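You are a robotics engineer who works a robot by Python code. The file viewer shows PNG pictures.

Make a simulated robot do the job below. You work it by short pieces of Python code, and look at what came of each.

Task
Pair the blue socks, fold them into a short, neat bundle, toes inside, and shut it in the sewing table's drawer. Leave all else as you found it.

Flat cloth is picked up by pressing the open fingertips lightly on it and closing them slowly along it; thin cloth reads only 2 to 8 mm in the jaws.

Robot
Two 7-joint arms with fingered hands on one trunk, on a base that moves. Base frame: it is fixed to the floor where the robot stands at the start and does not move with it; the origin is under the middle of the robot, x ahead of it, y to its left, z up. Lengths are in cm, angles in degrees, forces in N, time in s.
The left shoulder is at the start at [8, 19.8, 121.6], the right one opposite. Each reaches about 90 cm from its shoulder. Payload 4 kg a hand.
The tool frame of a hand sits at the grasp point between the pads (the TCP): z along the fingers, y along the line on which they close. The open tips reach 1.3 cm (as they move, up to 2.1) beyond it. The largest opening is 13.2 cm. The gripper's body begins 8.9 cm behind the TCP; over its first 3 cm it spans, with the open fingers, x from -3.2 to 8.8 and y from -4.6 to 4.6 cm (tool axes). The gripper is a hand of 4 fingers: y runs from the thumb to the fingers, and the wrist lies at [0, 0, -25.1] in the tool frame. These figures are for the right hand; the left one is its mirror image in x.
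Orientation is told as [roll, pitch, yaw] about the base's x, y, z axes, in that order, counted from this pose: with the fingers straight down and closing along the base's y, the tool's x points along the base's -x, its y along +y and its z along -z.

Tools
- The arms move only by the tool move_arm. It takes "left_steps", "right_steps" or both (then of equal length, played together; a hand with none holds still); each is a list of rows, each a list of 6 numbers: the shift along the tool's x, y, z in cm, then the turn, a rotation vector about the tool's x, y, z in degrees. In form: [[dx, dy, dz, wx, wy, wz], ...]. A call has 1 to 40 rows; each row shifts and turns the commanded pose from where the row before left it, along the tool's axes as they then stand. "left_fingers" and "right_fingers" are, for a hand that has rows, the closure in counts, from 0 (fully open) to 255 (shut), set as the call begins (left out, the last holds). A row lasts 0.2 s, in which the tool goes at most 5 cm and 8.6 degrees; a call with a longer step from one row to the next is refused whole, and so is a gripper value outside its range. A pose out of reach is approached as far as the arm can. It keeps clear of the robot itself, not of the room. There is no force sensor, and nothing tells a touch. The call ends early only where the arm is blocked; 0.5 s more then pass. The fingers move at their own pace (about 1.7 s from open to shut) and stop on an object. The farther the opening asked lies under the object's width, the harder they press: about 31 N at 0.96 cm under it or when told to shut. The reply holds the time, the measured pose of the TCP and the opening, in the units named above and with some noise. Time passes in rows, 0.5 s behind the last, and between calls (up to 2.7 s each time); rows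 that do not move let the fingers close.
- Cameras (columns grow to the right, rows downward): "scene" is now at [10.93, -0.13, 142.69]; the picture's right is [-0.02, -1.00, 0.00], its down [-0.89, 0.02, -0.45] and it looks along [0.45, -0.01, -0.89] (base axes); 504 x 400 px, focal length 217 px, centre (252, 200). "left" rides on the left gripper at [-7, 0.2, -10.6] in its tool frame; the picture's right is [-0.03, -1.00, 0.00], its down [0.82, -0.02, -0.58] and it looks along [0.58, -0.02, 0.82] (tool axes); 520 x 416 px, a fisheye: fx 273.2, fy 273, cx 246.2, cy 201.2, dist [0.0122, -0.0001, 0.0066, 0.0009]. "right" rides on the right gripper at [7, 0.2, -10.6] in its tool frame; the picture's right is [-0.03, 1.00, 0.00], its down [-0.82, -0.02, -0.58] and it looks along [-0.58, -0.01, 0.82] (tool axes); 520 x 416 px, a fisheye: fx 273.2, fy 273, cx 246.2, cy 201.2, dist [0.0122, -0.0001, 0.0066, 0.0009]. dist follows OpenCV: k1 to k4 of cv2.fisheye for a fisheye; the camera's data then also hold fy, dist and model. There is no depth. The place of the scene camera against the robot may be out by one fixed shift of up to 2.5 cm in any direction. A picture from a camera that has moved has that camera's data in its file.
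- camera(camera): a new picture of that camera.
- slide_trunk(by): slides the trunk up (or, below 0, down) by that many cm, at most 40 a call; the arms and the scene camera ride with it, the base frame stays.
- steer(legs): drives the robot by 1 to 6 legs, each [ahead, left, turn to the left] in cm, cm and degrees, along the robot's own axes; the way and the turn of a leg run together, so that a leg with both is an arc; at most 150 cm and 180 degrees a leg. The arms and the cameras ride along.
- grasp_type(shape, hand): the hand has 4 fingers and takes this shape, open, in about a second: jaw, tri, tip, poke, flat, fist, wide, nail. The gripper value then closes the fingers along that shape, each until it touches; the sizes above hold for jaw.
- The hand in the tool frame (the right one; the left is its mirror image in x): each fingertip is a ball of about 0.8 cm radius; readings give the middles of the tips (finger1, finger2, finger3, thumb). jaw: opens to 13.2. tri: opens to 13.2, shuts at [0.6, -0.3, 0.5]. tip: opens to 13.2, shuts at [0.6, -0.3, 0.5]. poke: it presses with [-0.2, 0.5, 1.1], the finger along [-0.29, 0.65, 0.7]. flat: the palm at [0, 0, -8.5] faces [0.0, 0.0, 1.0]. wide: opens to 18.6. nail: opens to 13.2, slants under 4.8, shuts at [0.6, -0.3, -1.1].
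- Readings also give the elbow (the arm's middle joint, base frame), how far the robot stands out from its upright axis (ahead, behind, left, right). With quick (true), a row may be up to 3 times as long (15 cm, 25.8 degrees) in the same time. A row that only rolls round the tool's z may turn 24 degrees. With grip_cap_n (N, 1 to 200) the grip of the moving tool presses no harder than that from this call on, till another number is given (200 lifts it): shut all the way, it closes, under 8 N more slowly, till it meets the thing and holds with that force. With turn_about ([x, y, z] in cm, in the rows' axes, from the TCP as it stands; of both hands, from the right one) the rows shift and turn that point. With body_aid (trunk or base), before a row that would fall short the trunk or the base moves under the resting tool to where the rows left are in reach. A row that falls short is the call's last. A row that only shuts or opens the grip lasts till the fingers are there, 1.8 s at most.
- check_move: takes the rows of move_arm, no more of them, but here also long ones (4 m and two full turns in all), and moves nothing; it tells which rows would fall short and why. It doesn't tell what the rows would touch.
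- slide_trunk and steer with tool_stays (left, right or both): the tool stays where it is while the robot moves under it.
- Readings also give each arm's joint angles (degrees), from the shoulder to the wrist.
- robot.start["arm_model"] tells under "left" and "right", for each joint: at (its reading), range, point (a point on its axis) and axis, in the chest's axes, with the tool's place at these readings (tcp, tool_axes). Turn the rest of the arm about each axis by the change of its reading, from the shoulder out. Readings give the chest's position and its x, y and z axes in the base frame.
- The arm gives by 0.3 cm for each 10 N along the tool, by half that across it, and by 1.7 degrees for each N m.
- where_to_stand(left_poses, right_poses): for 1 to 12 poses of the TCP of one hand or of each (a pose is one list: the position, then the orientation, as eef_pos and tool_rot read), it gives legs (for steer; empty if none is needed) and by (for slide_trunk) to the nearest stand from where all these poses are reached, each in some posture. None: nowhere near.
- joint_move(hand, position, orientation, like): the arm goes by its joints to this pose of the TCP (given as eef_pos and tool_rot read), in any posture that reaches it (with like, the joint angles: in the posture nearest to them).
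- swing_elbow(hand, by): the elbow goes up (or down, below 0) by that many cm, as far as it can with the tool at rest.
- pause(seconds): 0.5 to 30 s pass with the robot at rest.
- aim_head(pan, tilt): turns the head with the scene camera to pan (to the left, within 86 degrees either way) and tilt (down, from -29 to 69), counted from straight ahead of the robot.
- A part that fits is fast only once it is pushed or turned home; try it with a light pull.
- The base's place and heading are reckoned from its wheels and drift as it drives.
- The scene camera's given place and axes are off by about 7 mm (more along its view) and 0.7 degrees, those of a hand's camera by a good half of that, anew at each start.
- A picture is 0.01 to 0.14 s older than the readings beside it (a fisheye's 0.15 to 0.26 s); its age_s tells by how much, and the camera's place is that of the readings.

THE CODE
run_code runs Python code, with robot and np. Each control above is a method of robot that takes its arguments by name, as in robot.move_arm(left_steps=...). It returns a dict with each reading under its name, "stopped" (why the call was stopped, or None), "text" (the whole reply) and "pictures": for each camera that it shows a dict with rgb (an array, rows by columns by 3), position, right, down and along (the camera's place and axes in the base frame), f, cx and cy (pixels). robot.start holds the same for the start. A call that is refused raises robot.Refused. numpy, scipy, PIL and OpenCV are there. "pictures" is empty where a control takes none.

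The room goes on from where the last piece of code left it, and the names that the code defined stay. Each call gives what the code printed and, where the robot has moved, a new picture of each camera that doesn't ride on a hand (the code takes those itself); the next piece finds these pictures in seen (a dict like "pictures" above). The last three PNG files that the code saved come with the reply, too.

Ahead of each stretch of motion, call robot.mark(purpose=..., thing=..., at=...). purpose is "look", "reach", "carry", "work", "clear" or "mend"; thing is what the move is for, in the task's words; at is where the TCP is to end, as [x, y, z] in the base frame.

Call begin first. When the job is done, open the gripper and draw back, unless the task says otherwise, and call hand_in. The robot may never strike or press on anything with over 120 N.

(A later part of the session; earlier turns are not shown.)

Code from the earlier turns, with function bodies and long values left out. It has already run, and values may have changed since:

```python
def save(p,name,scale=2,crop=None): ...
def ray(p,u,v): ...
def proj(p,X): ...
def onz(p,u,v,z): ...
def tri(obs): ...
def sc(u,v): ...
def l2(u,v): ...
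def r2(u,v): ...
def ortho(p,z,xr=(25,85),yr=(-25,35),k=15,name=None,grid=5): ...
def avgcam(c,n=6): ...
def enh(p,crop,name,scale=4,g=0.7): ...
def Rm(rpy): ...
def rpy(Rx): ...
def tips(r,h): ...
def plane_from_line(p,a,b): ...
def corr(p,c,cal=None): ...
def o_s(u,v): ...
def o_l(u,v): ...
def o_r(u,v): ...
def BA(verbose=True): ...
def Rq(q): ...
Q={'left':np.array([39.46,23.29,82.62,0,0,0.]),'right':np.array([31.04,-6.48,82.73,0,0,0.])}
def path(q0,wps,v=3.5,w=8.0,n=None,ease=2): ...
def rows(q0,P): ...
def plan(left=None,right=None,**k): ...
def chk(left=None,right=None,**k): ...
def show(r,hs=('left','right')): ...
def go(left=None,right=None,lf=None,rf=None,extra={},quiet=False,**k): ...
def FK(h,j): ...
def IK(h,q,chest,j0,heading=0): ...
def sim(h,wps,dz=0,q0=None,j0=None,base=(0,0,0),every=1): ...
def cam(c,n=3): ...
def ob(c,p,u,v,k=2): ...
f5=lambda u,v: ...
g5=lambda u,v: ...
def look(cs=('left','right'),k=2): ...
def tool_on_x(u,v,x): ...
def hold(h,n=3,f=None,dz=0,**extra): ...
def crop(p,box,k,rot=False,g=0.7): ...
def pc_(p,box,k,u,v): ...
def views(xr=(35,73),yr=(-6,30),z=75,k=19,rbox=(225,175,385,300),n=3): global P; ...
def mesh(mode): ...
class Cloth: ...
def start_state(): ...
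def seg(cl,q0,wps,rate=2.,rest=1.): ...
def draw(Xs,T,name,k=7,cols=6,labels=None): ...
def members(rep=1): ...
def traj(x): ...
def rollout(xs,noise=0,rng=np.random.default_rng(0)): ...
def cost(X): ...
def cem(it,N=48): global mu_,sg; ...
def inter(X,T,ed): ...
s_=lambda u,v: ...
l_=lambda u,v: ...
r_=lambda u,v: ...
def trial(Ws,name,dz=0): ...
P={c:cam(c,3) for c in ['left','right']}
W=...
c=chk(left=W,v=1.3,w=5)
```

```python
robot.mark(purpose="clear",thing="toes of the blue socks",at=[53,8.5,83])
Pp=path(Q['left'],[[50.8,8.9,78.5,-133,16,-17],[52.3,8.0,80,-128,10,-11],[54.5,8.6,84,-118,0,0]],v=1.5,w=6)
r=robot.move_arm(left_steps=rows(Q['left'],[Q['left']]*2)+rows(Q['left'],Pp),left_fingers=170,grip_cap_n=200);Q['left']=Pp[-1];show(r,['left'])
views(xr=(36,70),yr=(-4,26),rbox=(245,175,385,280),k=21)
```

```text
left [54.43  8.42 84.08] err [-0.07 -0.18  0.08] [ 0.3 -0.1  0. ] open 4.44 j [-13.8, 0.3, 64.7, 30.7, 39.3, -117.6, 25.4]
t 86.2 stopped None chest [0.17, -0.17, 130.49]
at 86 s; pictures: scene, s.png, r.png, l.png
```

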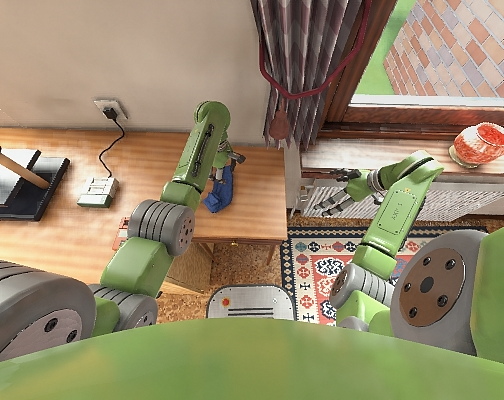

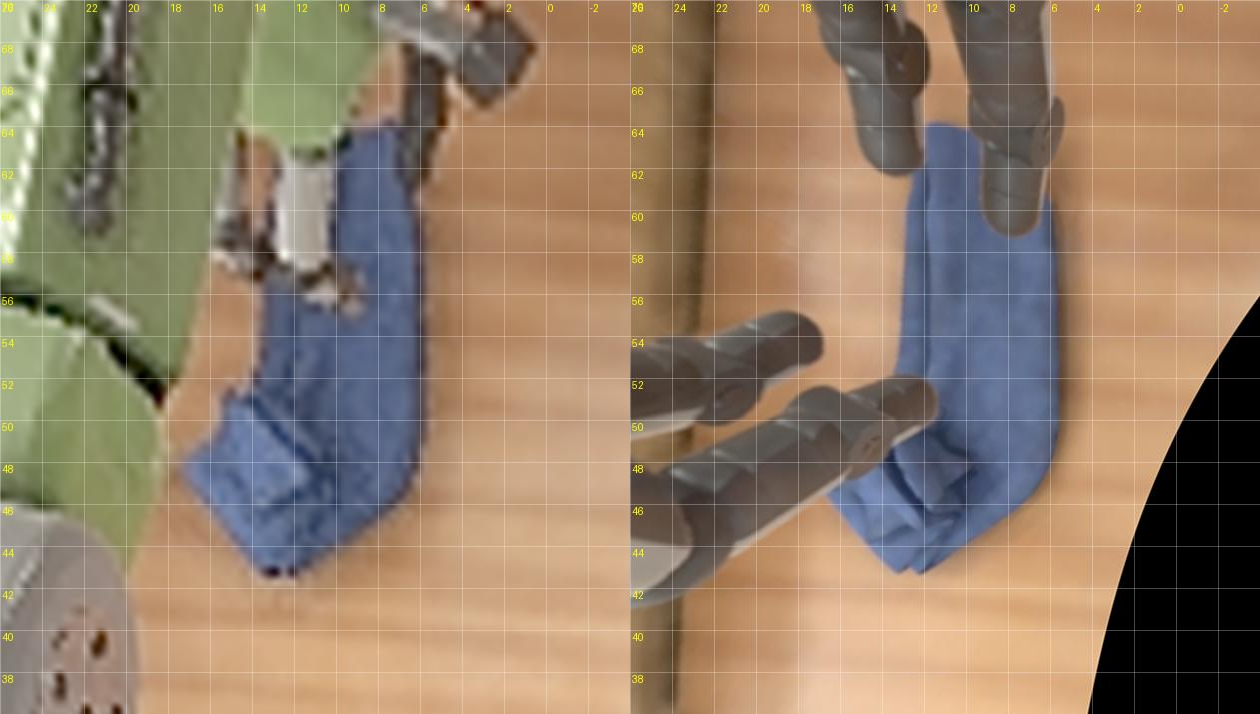

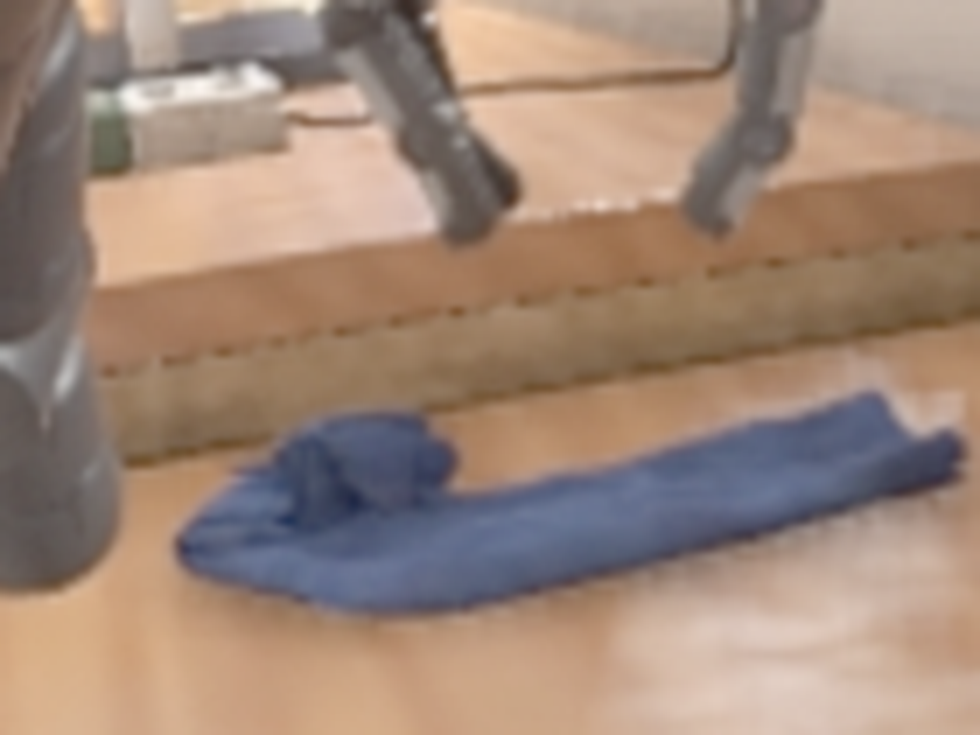

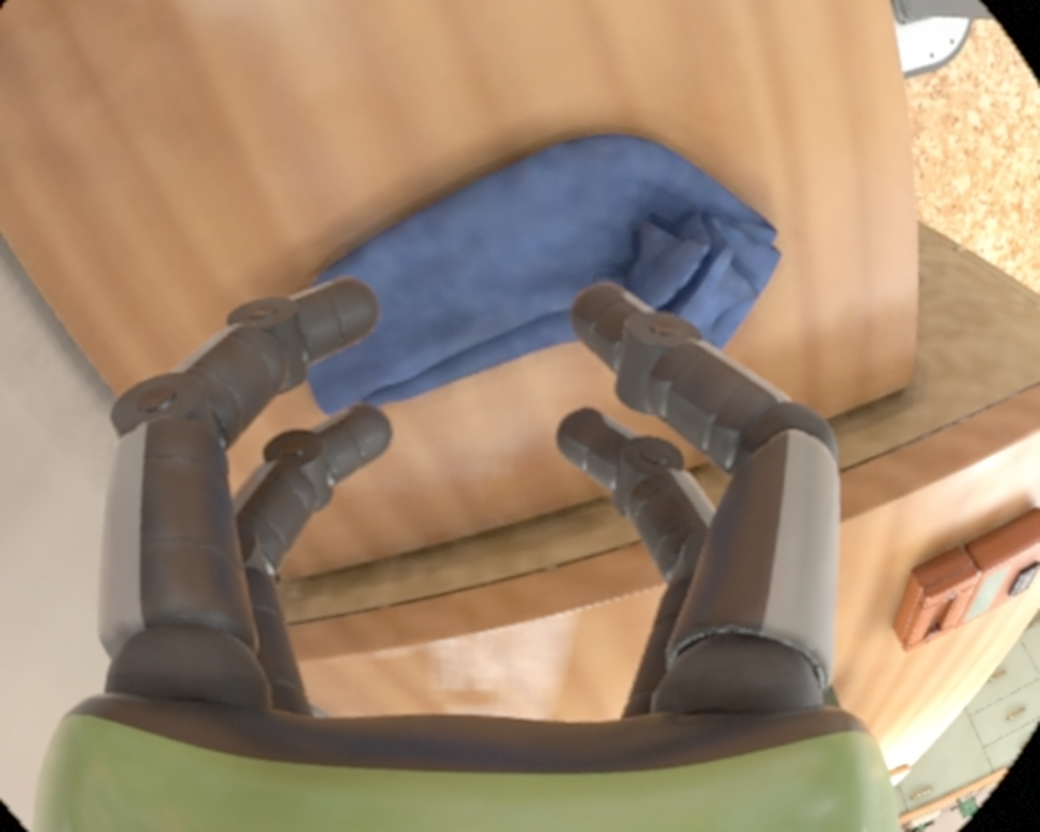

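```python
P={c:cam(c,8) for c in ['scene','left','right']}
bl,br,bs=(285,70),(310,185),(195,180)
crop(P['left'],(285,70,400,185),9,g=.55).save('l.png')
crop(P['right'],(310,185,370,230),18,g=.5).save('r.png')
crop(P['scene'],(195,180,240,220),22,g=.6).save('s.png')
```

```text
at 86 s; pictures: l.png, r.png, s.png
```

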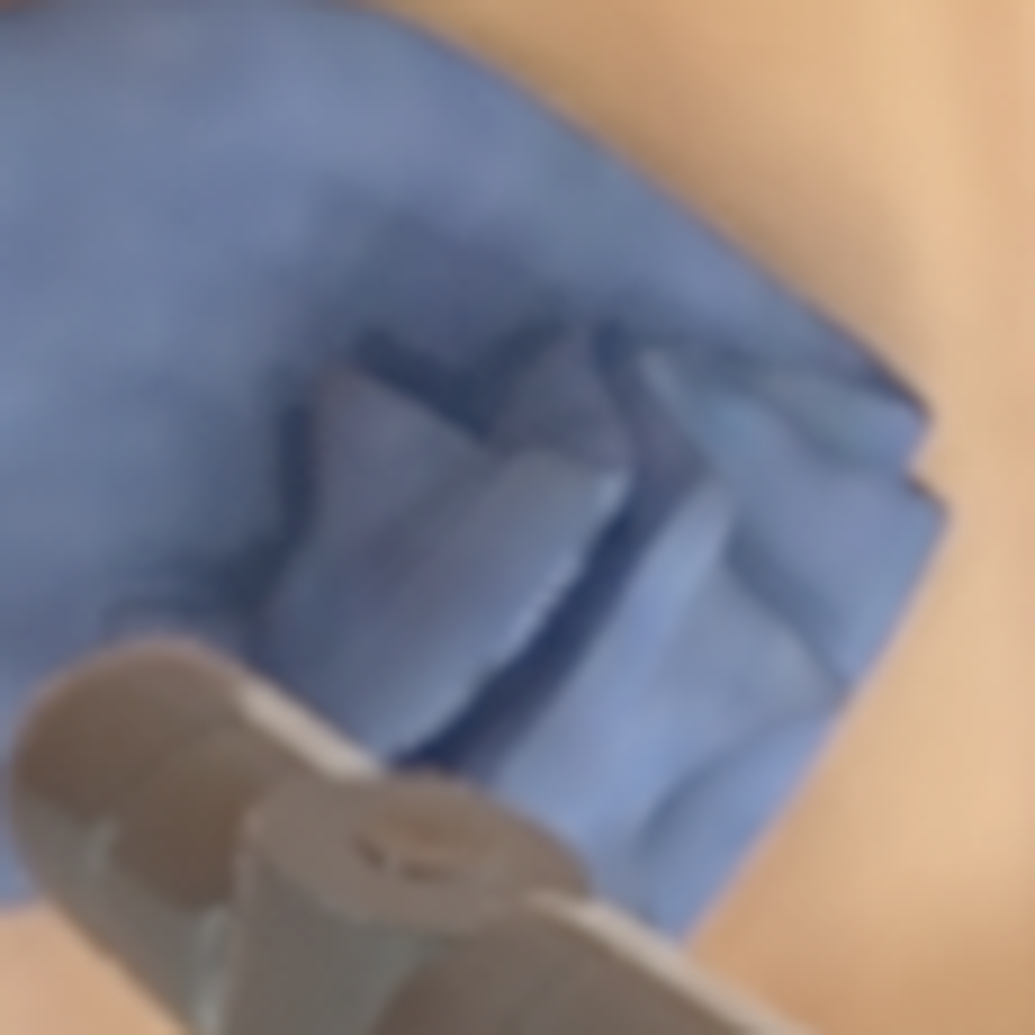

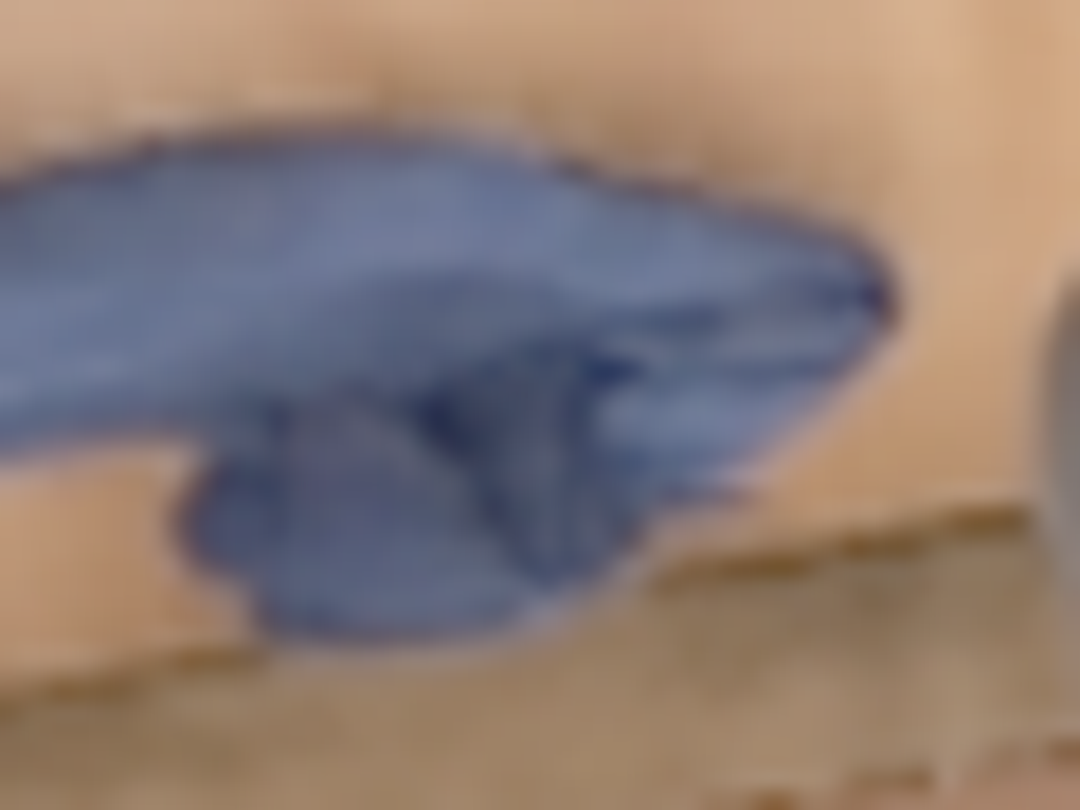

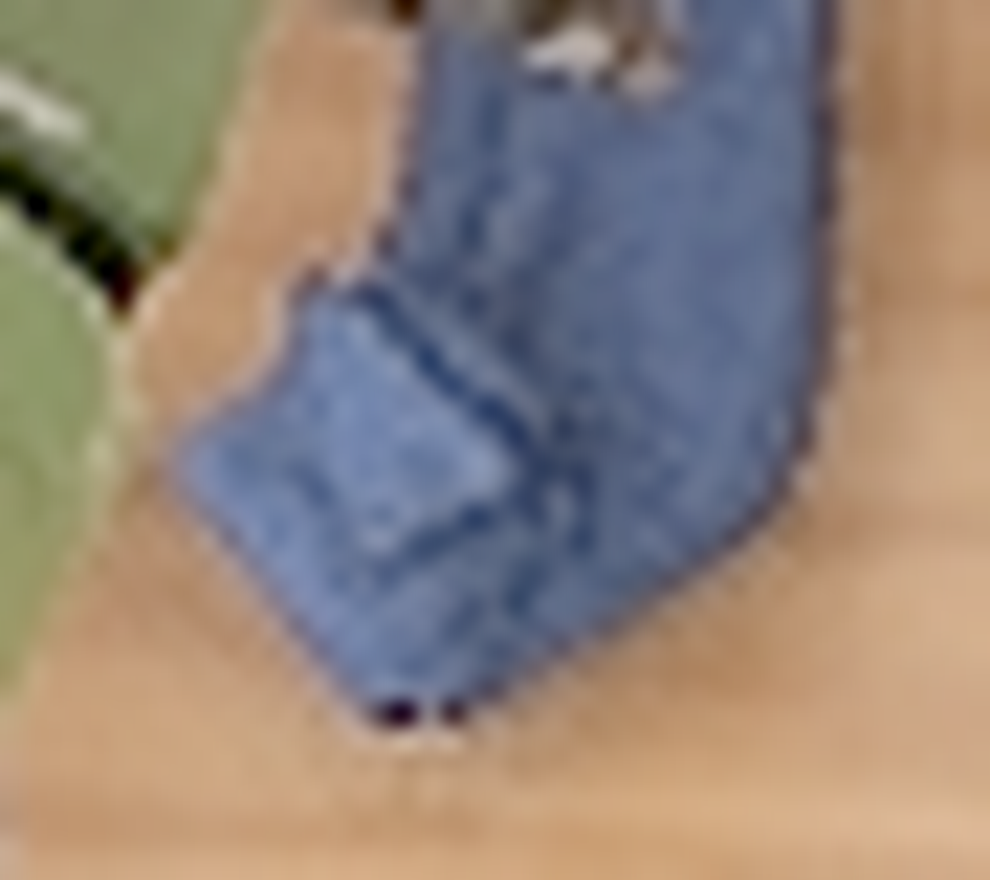

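```python
s_=lambda u,v:pc_(P['scene'],bs,22,u,v); l_=lambda u,v:pc_(P['left'],bl,9,u,v); r_=lambda u,v:pc_(P['right'],br,18,u,v)
print('U apex outer',tri([l_(620,478),r_(545,590)]),tri([l_(620,478),s_(555,440)]))
print('U tip outer',tri([l_(340,362),r_(370,395)]))
print('U row2 outer',tri([l_(580,330),r_(545,350)]))
print('fold outer',tri([l_(928,410),r_(895,300),s_(455,722)]),tri([l_(945,515),s_(395,722)]))
print('L tip outer',tri([l_(835,685),s_(385,550)]))
print('L apex outer',tri([l_(715,485),s_(515,470)]))
print('apex inner',tri([r_(262,625),s_(365,275)]),'row2 inner',tri([r_(178,520),s_(315,275)]))
for z in (75.0,75.5): print(z,'U tip',onz(*l_(340,362),z).round(1),'U mid',onz(*l_(290,540),z).round(1),onz(*l_(250,650),z).round(1),'U tip inner(right cam)',onz(*r_(290,410),z).round(1))
```

```text
U apex outer (array([46.51, 10.24, 77.93]), [0.03, 0.03]) (array([46.49, 10.17, 77.99]), [0.05, 0.05])
U tip outer (array([47.92,  9.36, 75.8 ]), [0.03, 0.03])
U row2 outer (array([46.  ,  9.91, 75.6 ]), [0.13, 0.13])
fold outer (array([42.68, 12.11, 75.02]), [0.06, 0.04, 0.09]) (array([42.72, 13.19, 74.94]), [0.1, 0.1])
L tip outer (array([44.92, 13.11, 77.14]), [0.08, 0.08])
L apex outer (array([45.83, 10.66, 78.04]), [0.11, 0.11])
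apex inner (array([50.43, 13.82, 76.6 ]), [0.04, 0.04]) row2 inner (array([51.53, 15.1 , 74.76]), [0.02, 0.02])
75.0 U tip [47.8  9.7 75. ] U mid [48.8 11.  75. ] [49.5 11.9 75. ] U tip inner(right cam) [49.3 11.6 75. ]
75.5 U tip [47.9  9.5 75.5] U mid [48.9 10.8 75.5] [49.5 11.6 75.5] U tip inner(right cam) [48.9 10.2 75.5]
at 86 s; pictures: none, as the robot has not moved
```

```python
robot.mark(purpose="work",thing="blue socks: smooth the toes flat",at=[53,8,78.6])
r=go(left=[[49.2,11.6,82.6,-134,0,0],[47.9,12.5,79.6,-137,0,0],[48.6,11.8,78.8,-137,0,0],[52.9,8.0,78.5,-134,0,0],[55.5,8.2,82.5,-122,0,0]],v=1.5,w=6)
views(xr=(36,70),yr=(-4,26),rbox=(265,175,385,260),k=21)
```

```text
left [55.39  7.91 82.54] err [-0.11 -0.29  0.04] [ 0.3  0.3 -0.1] open 4.44 j [-14.0, 4.3, 60.5, 28.1, 37.3, -113.9, 19.3]
t 90.0 stopped None chest [0.17, -0.17, 130.49]
at 90 s; pictures: scene, s.png, r.png, l.png
```

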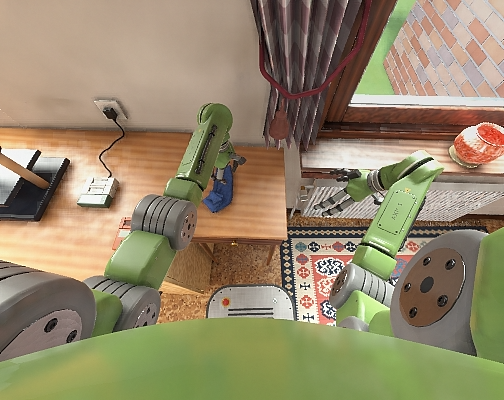

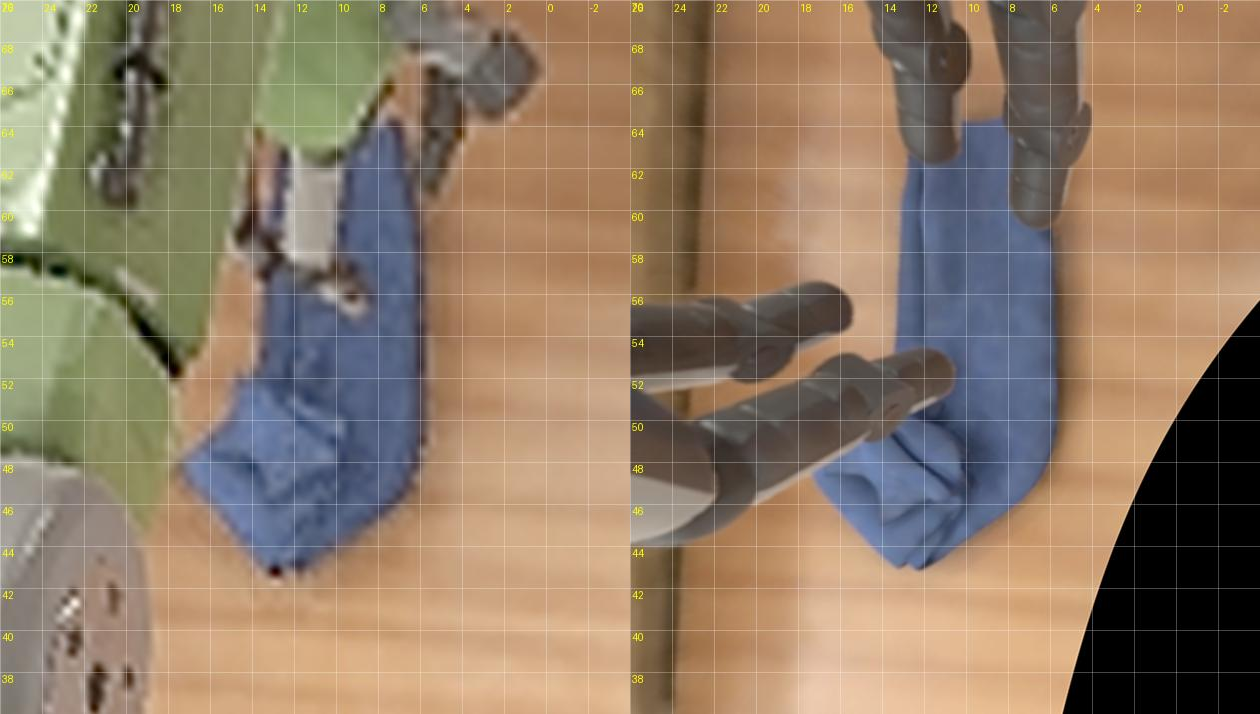

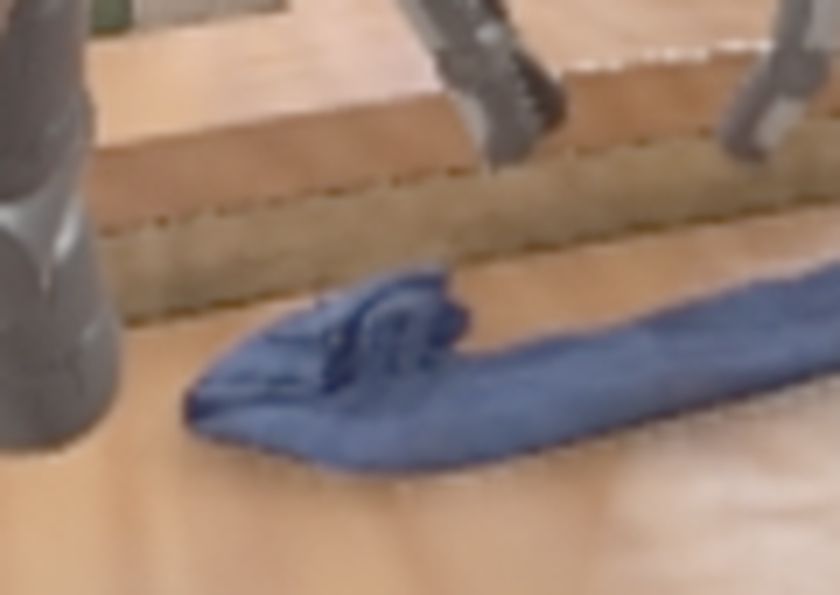

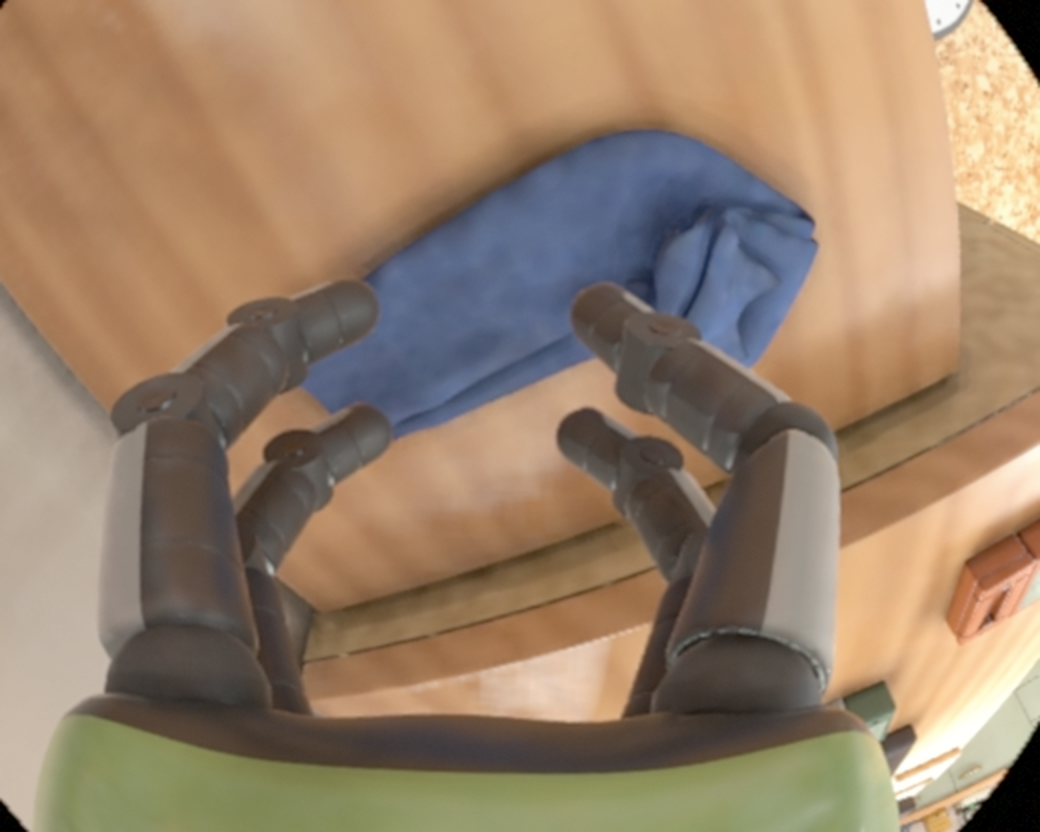

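```python
P={c:cam(c,8) for c in ['scene','left','right']}
bl,br,bs=(305,80),(310,185),(195,180)
crop(P['left'],(305,80,420,195),9,g=.55).save('l.png')
crop(P['right'],(310,185,370,230),18,g=.5).save('r.png')
crop(P['scene'],(195,180,240,220),22,g=.6).save('s.png')
```

```text
at 90 s; pictures: l.png, r.png, s.png
```

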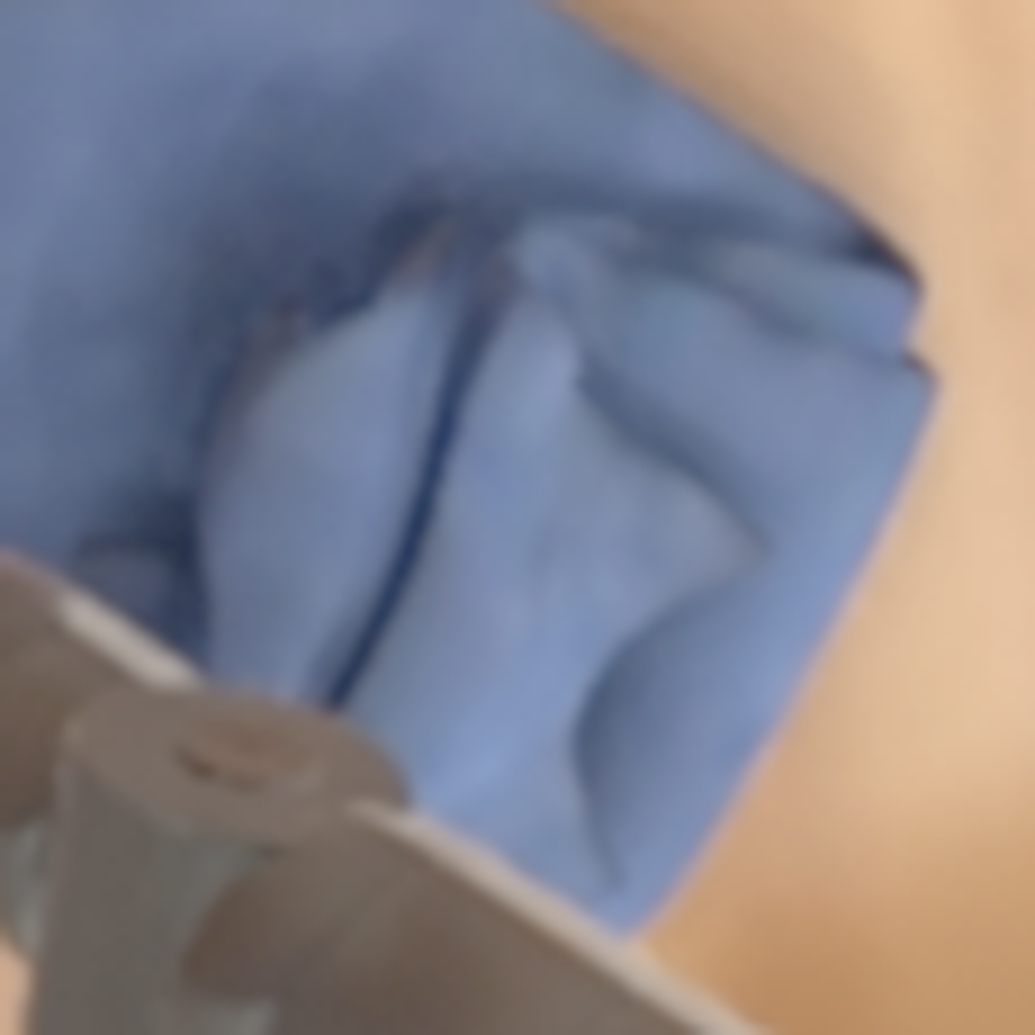

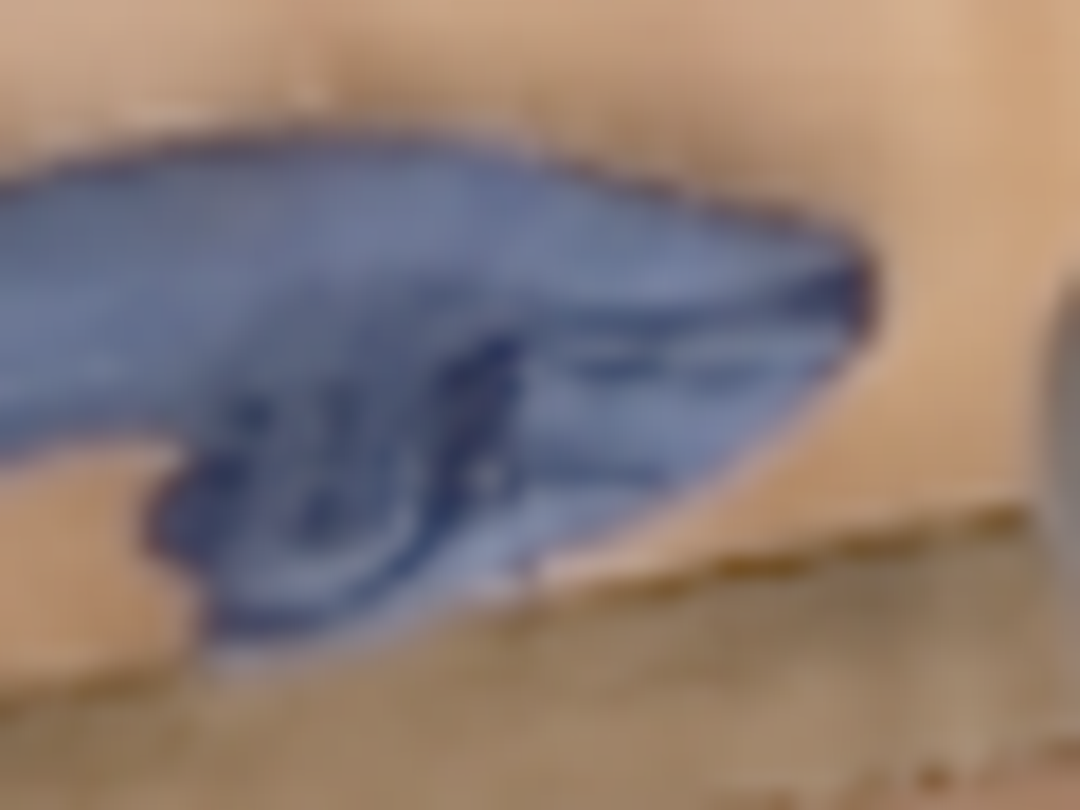

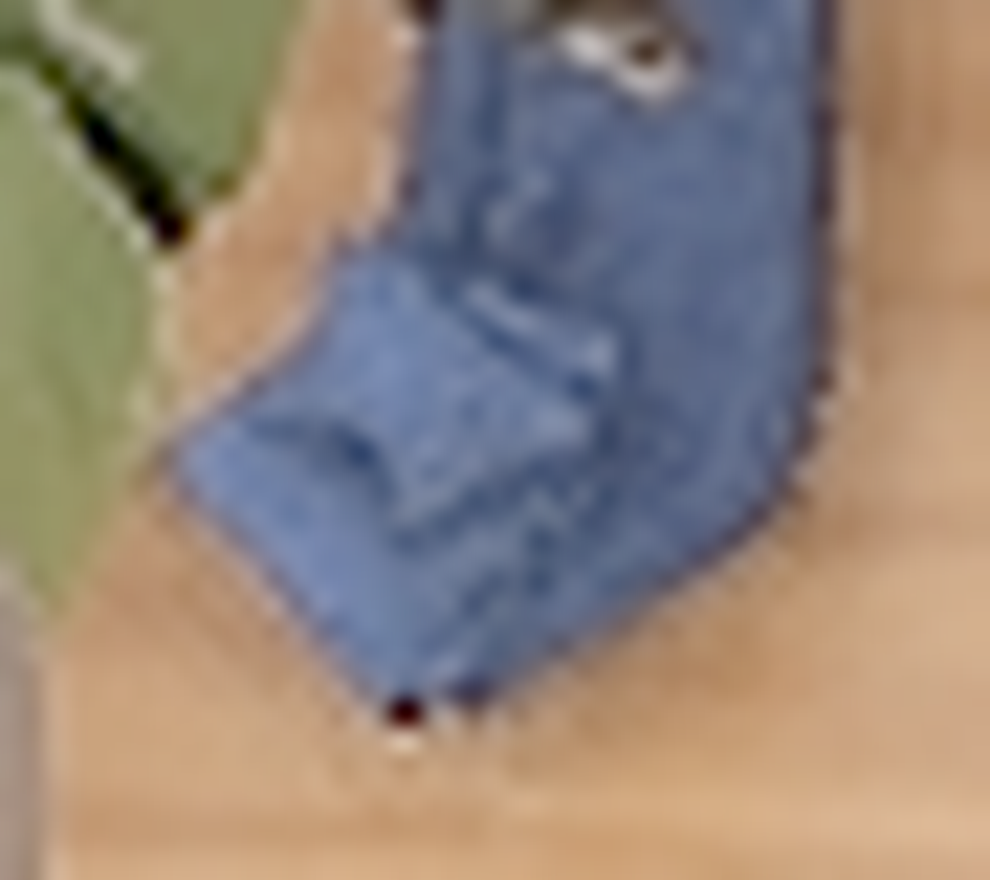

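```python
s_=lambda u,v:pc_(P['scene'],bs,22,u,v); l_=lambda u,v:pc_(P['left'],bl,9,u,v); r_=lambda u,v:pc_(P['right'],br,18,u,v)
print('L tip outer',tri([l_(765,550),s_(405,540)]))
print('L tip inner',tri([l_(620,885),s_(258,422)]),tri([s_(258,422),r_(530,575)]))
print('L apex outer',tri([l_(560,330),s_(585,425)]))
print('U apex',tri([l_(215,520),s_(612,345)]),tri([l_(215,520),r_(320,590)]))
print('top',tri([r_(212,665),s_(385,255)]),tri([r_(212,665),l_(350,700)]))
print('fold',tri([l_(918,285),s_(470,700)]),tri([l_(935,380),s_(405,715)]),onz(*s_(170,455),75).round(1))
for z in (74.3,75): print(z,[onz(P['left'],u/2,v/2,z)[:2].round(1).tolist() for u,v in [(302,390),(392,438)]])
sc2=crop(P['scene'],(205,150,245,190),22,g=.6);sc2.save('s.png')
crop(P['right'],(225,195,275,235),20,g=.5).save('r.png')
```

```text
L tip outer (array([45.49, 12.97, 76.41]), [0.13, 0.13])
L tip inner (array([47.69, 15.52, 76.49]), [0.01, 0.01]) (array([47.74, 15.58, 76.14]), [0.1, 0.1])
L apex outer (array([46.94,  9.76, 77.68]), [0.09, 0.09])
U apex (array([49.48,  9.99, 76.49]), [0.63, 0.63]) (array([49.38, 10.42, 77.25]), [0.47, 0.47])
top (array([50.8 , 13.42, 77.  ]), [0.13, 0.13]) (array([49.95, 11.52, 77.83]), [0.49, 0.49])
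fold (array([42.99, 11.94, 75.27]), [0.18, 0.18]) (array([42.9 , 13.09, 74.9 ]), [0.17, 0.17]) [47.8 17.3 75. ]
74.3 [[65.0, 8.8], [63.1, 13.1]]
75 [[64.5, 8.6], [62.7, 12.7]]
at 90 s; pictures: s.png, r.png
```

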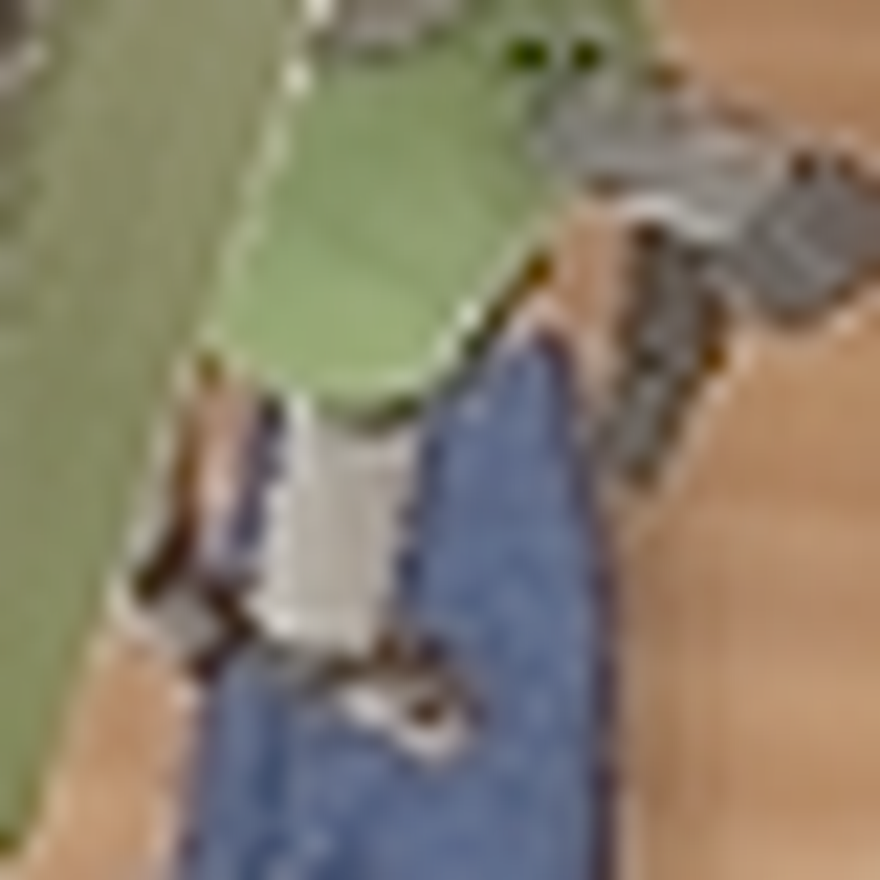

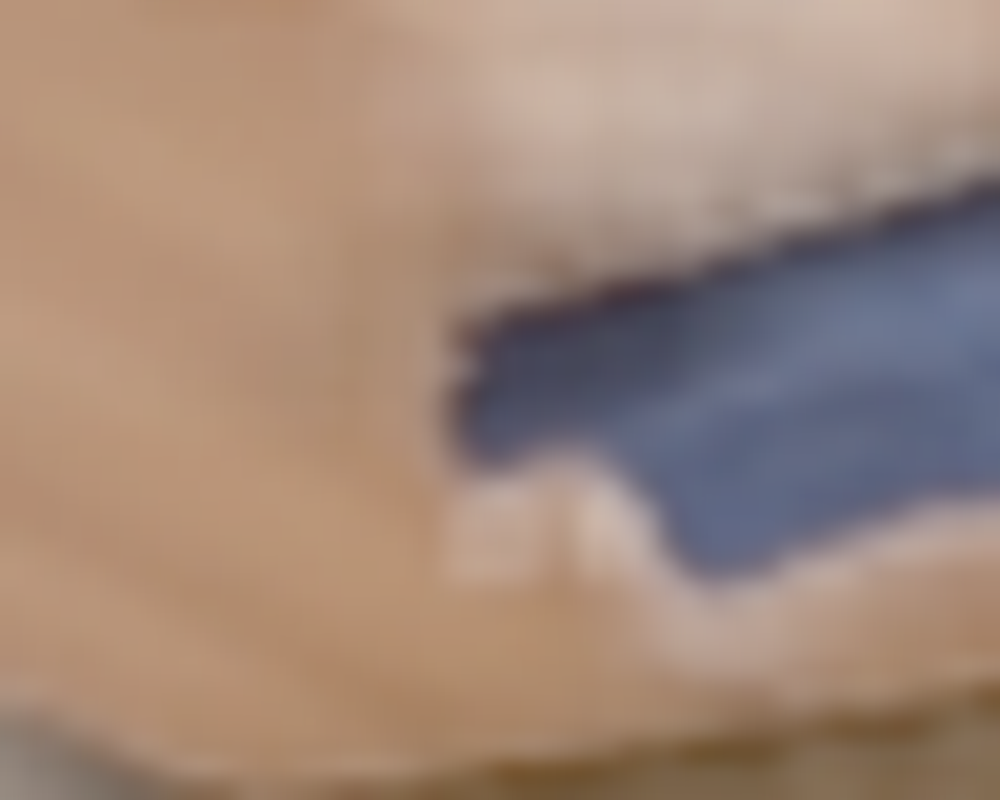

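```python
W=[[60.5,9.3,80.5,-96,0,0],[61.6,9.6,77.8,-90,0,0],[61.65,9.65,75.3,-90,0,0]]
c=chk(left=W,v=1.8,w=7)
if 'every row' in c['text']:
    robot.mark(purpose="reach",thing="cuffs of the paired blue socks",at=[61.65,9.65,75.4])
    r=go(left=W,v=1.8,w=7,lf=166);print(r['left_fingertips'])
    P={c:cam(c,3) for c in ['left','right']}
    crop(P['left'],(0,0,520,416),2,g=.6).save('l.png');crop(P['right'],(215,175,375,290),7,g=.55).rotate(180).save('r.png')
```

```text
9 every row is in reach
left fingertips at the last pose, as now bent (base frame): [[64.6, 7.7, 74.9], [64.5, 11.3, 74.9], [58.5, 11.3, 74.8], [58.5, 7.7, 74.9]]
left [61.43  9.53 75.7 ] err [-0.22 -0.12  0.4 ] [ 0.2  0.1 -0.2] open 4.62 j [-10.9, 32.9, 28.7, 14.7, 26.9, -91.2, 37.8]
t 92.0 stopped None chest [0.21, -0.02, 130.44]
[[-1.86, 3.1, 0.59], [1.77, 3.14, 0.6], [1.8, -3.01, 0.46], [-1.86, -3.08, 0.52]]
at 92 s; pictures: scene, l.png, r.png
```

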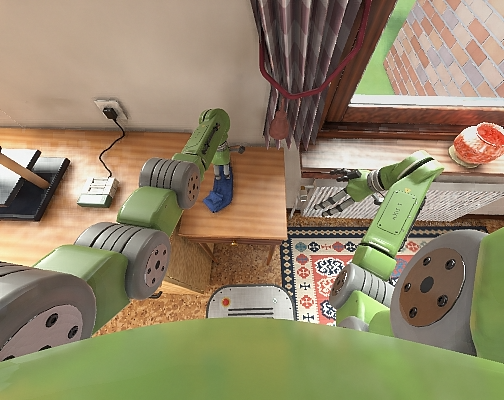

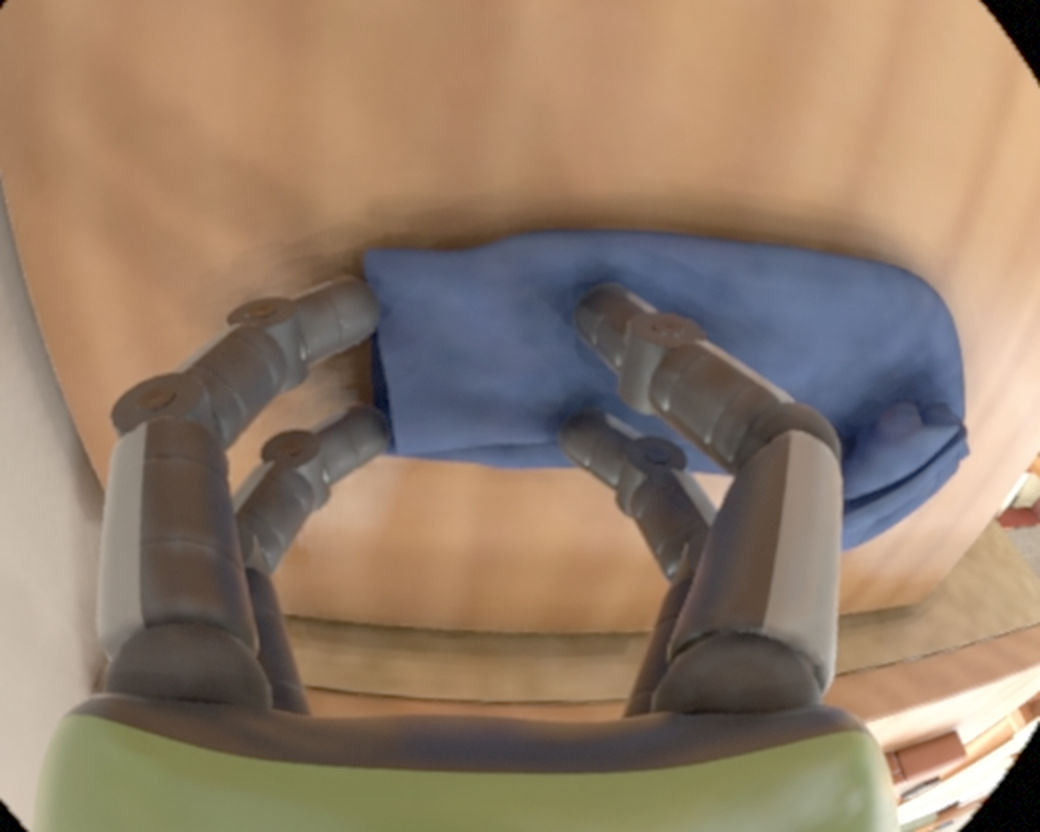

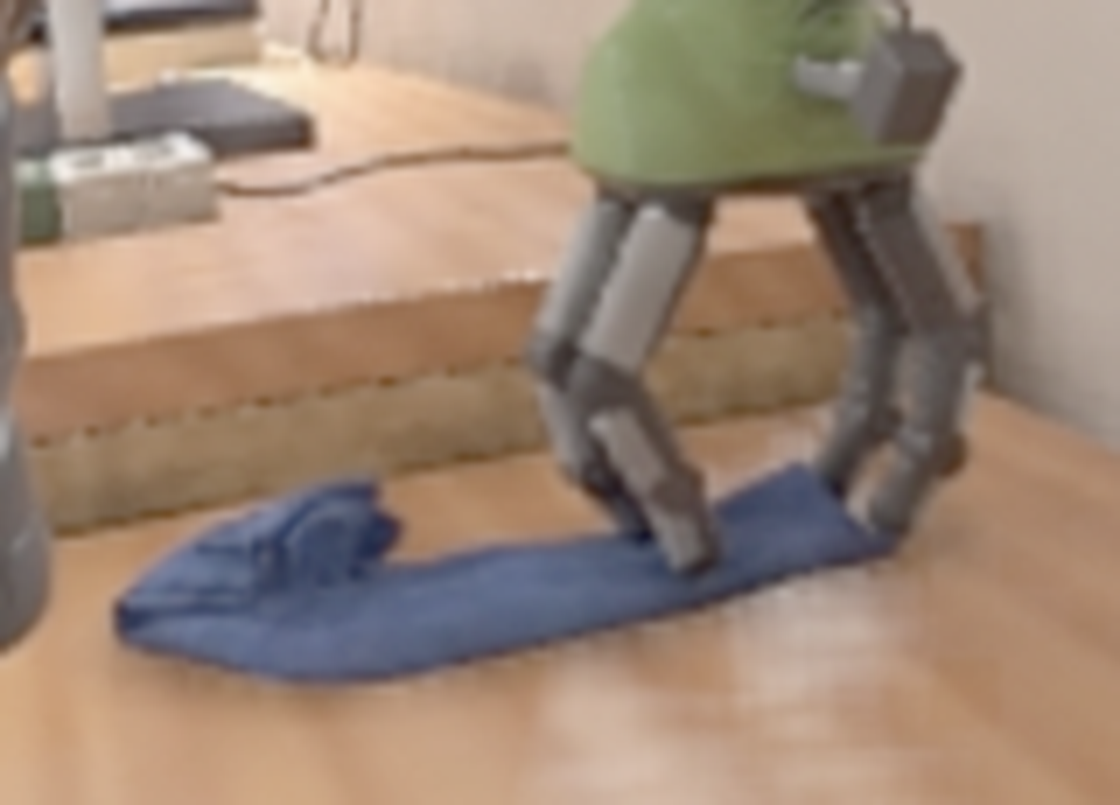

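```python
r=hold('left',4,f=205,dz=-0.15,grip_cap_n=7)
P={c:cam(c,1) for c in ['right','left']}
P={c:cam(c,1) for c in ['right','left']}
crop(P['left'],(100,80,400,300),4,g=.6).save('l.png');crop(P['right'],(225,180,315,260),12,g=.55).rotate(180).save('r.png')
```

```text
left [61.51  9.42 75.34] err [-0.14 -0.23  0.19] [ 0.   0.2 -0.4] open 2.33 j [-10.8, 33.7, 27.5, 14.6, 26.8, -90.5, 37.3]
t 93.3 stopped None chest [0.25, -0.03, 130.42]
[[-1.79, 1.08, 0.14], [1.81, 1.3, 0.21], [1.8, -1.03, 0.26], [-1.78, -1.43, 0.2]]
at 93 s; pictures: scene, l.png, r.png
```

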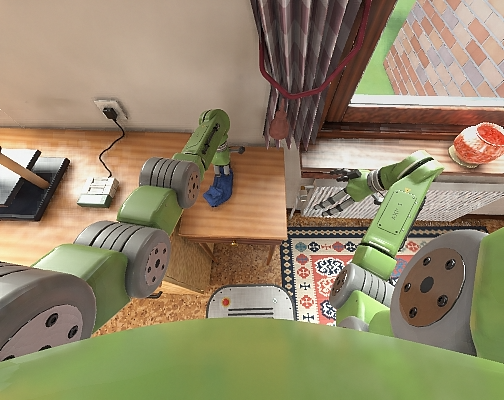

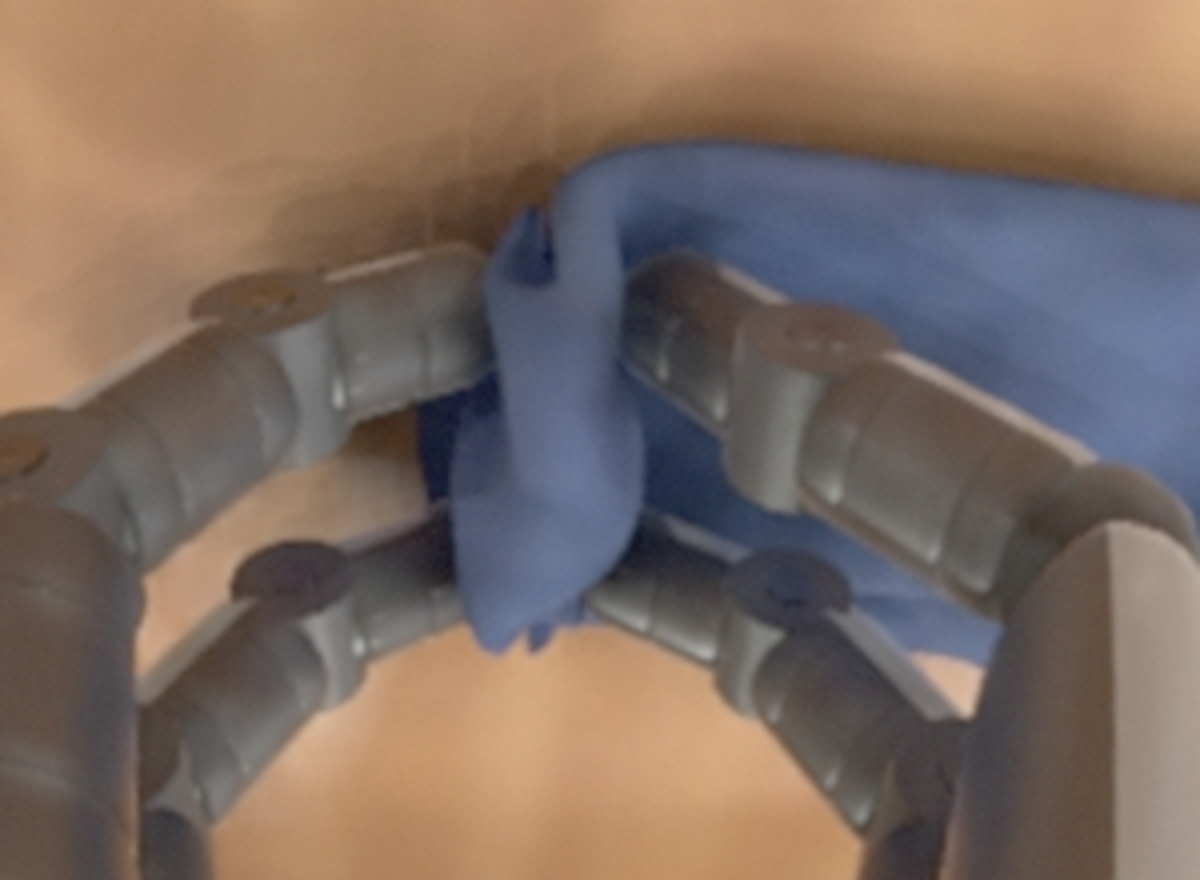

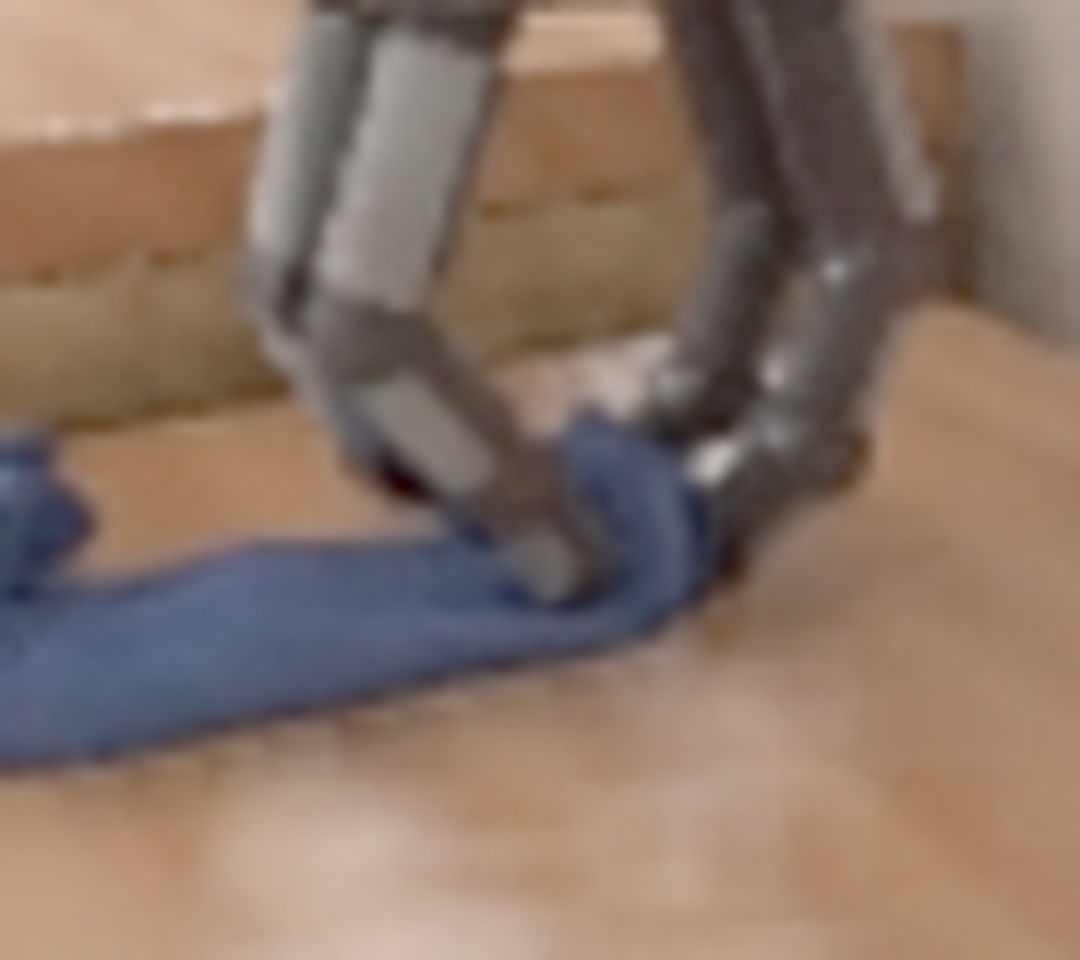

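```python
r=hold('left',2,f=255,dz=0.1,grip_cap_n=18)
views(xr=(38,70),yr=(-2,26),rbox=(225,175,385,290),k=23)
```

```text
left [61.5   9.39 75.39] err [-0.15 -0.26  0.14] [ 0.   0.  -0.3] open 1.45 j [-10.9, 33.2, 28.0, 14.8, 26.7, -90.5, 37.4]
t 94.5 stopped None chest [0.25, -0.02, 130.42]
[[-1.83, 0.88, 0.34], [1.8, 1.19, 0.3], [1.76, -0.83, 0.24], [-1.82, -1.07, 0.18]]
at 95 s; pictures: scene, s.png, r.png, l.png
```

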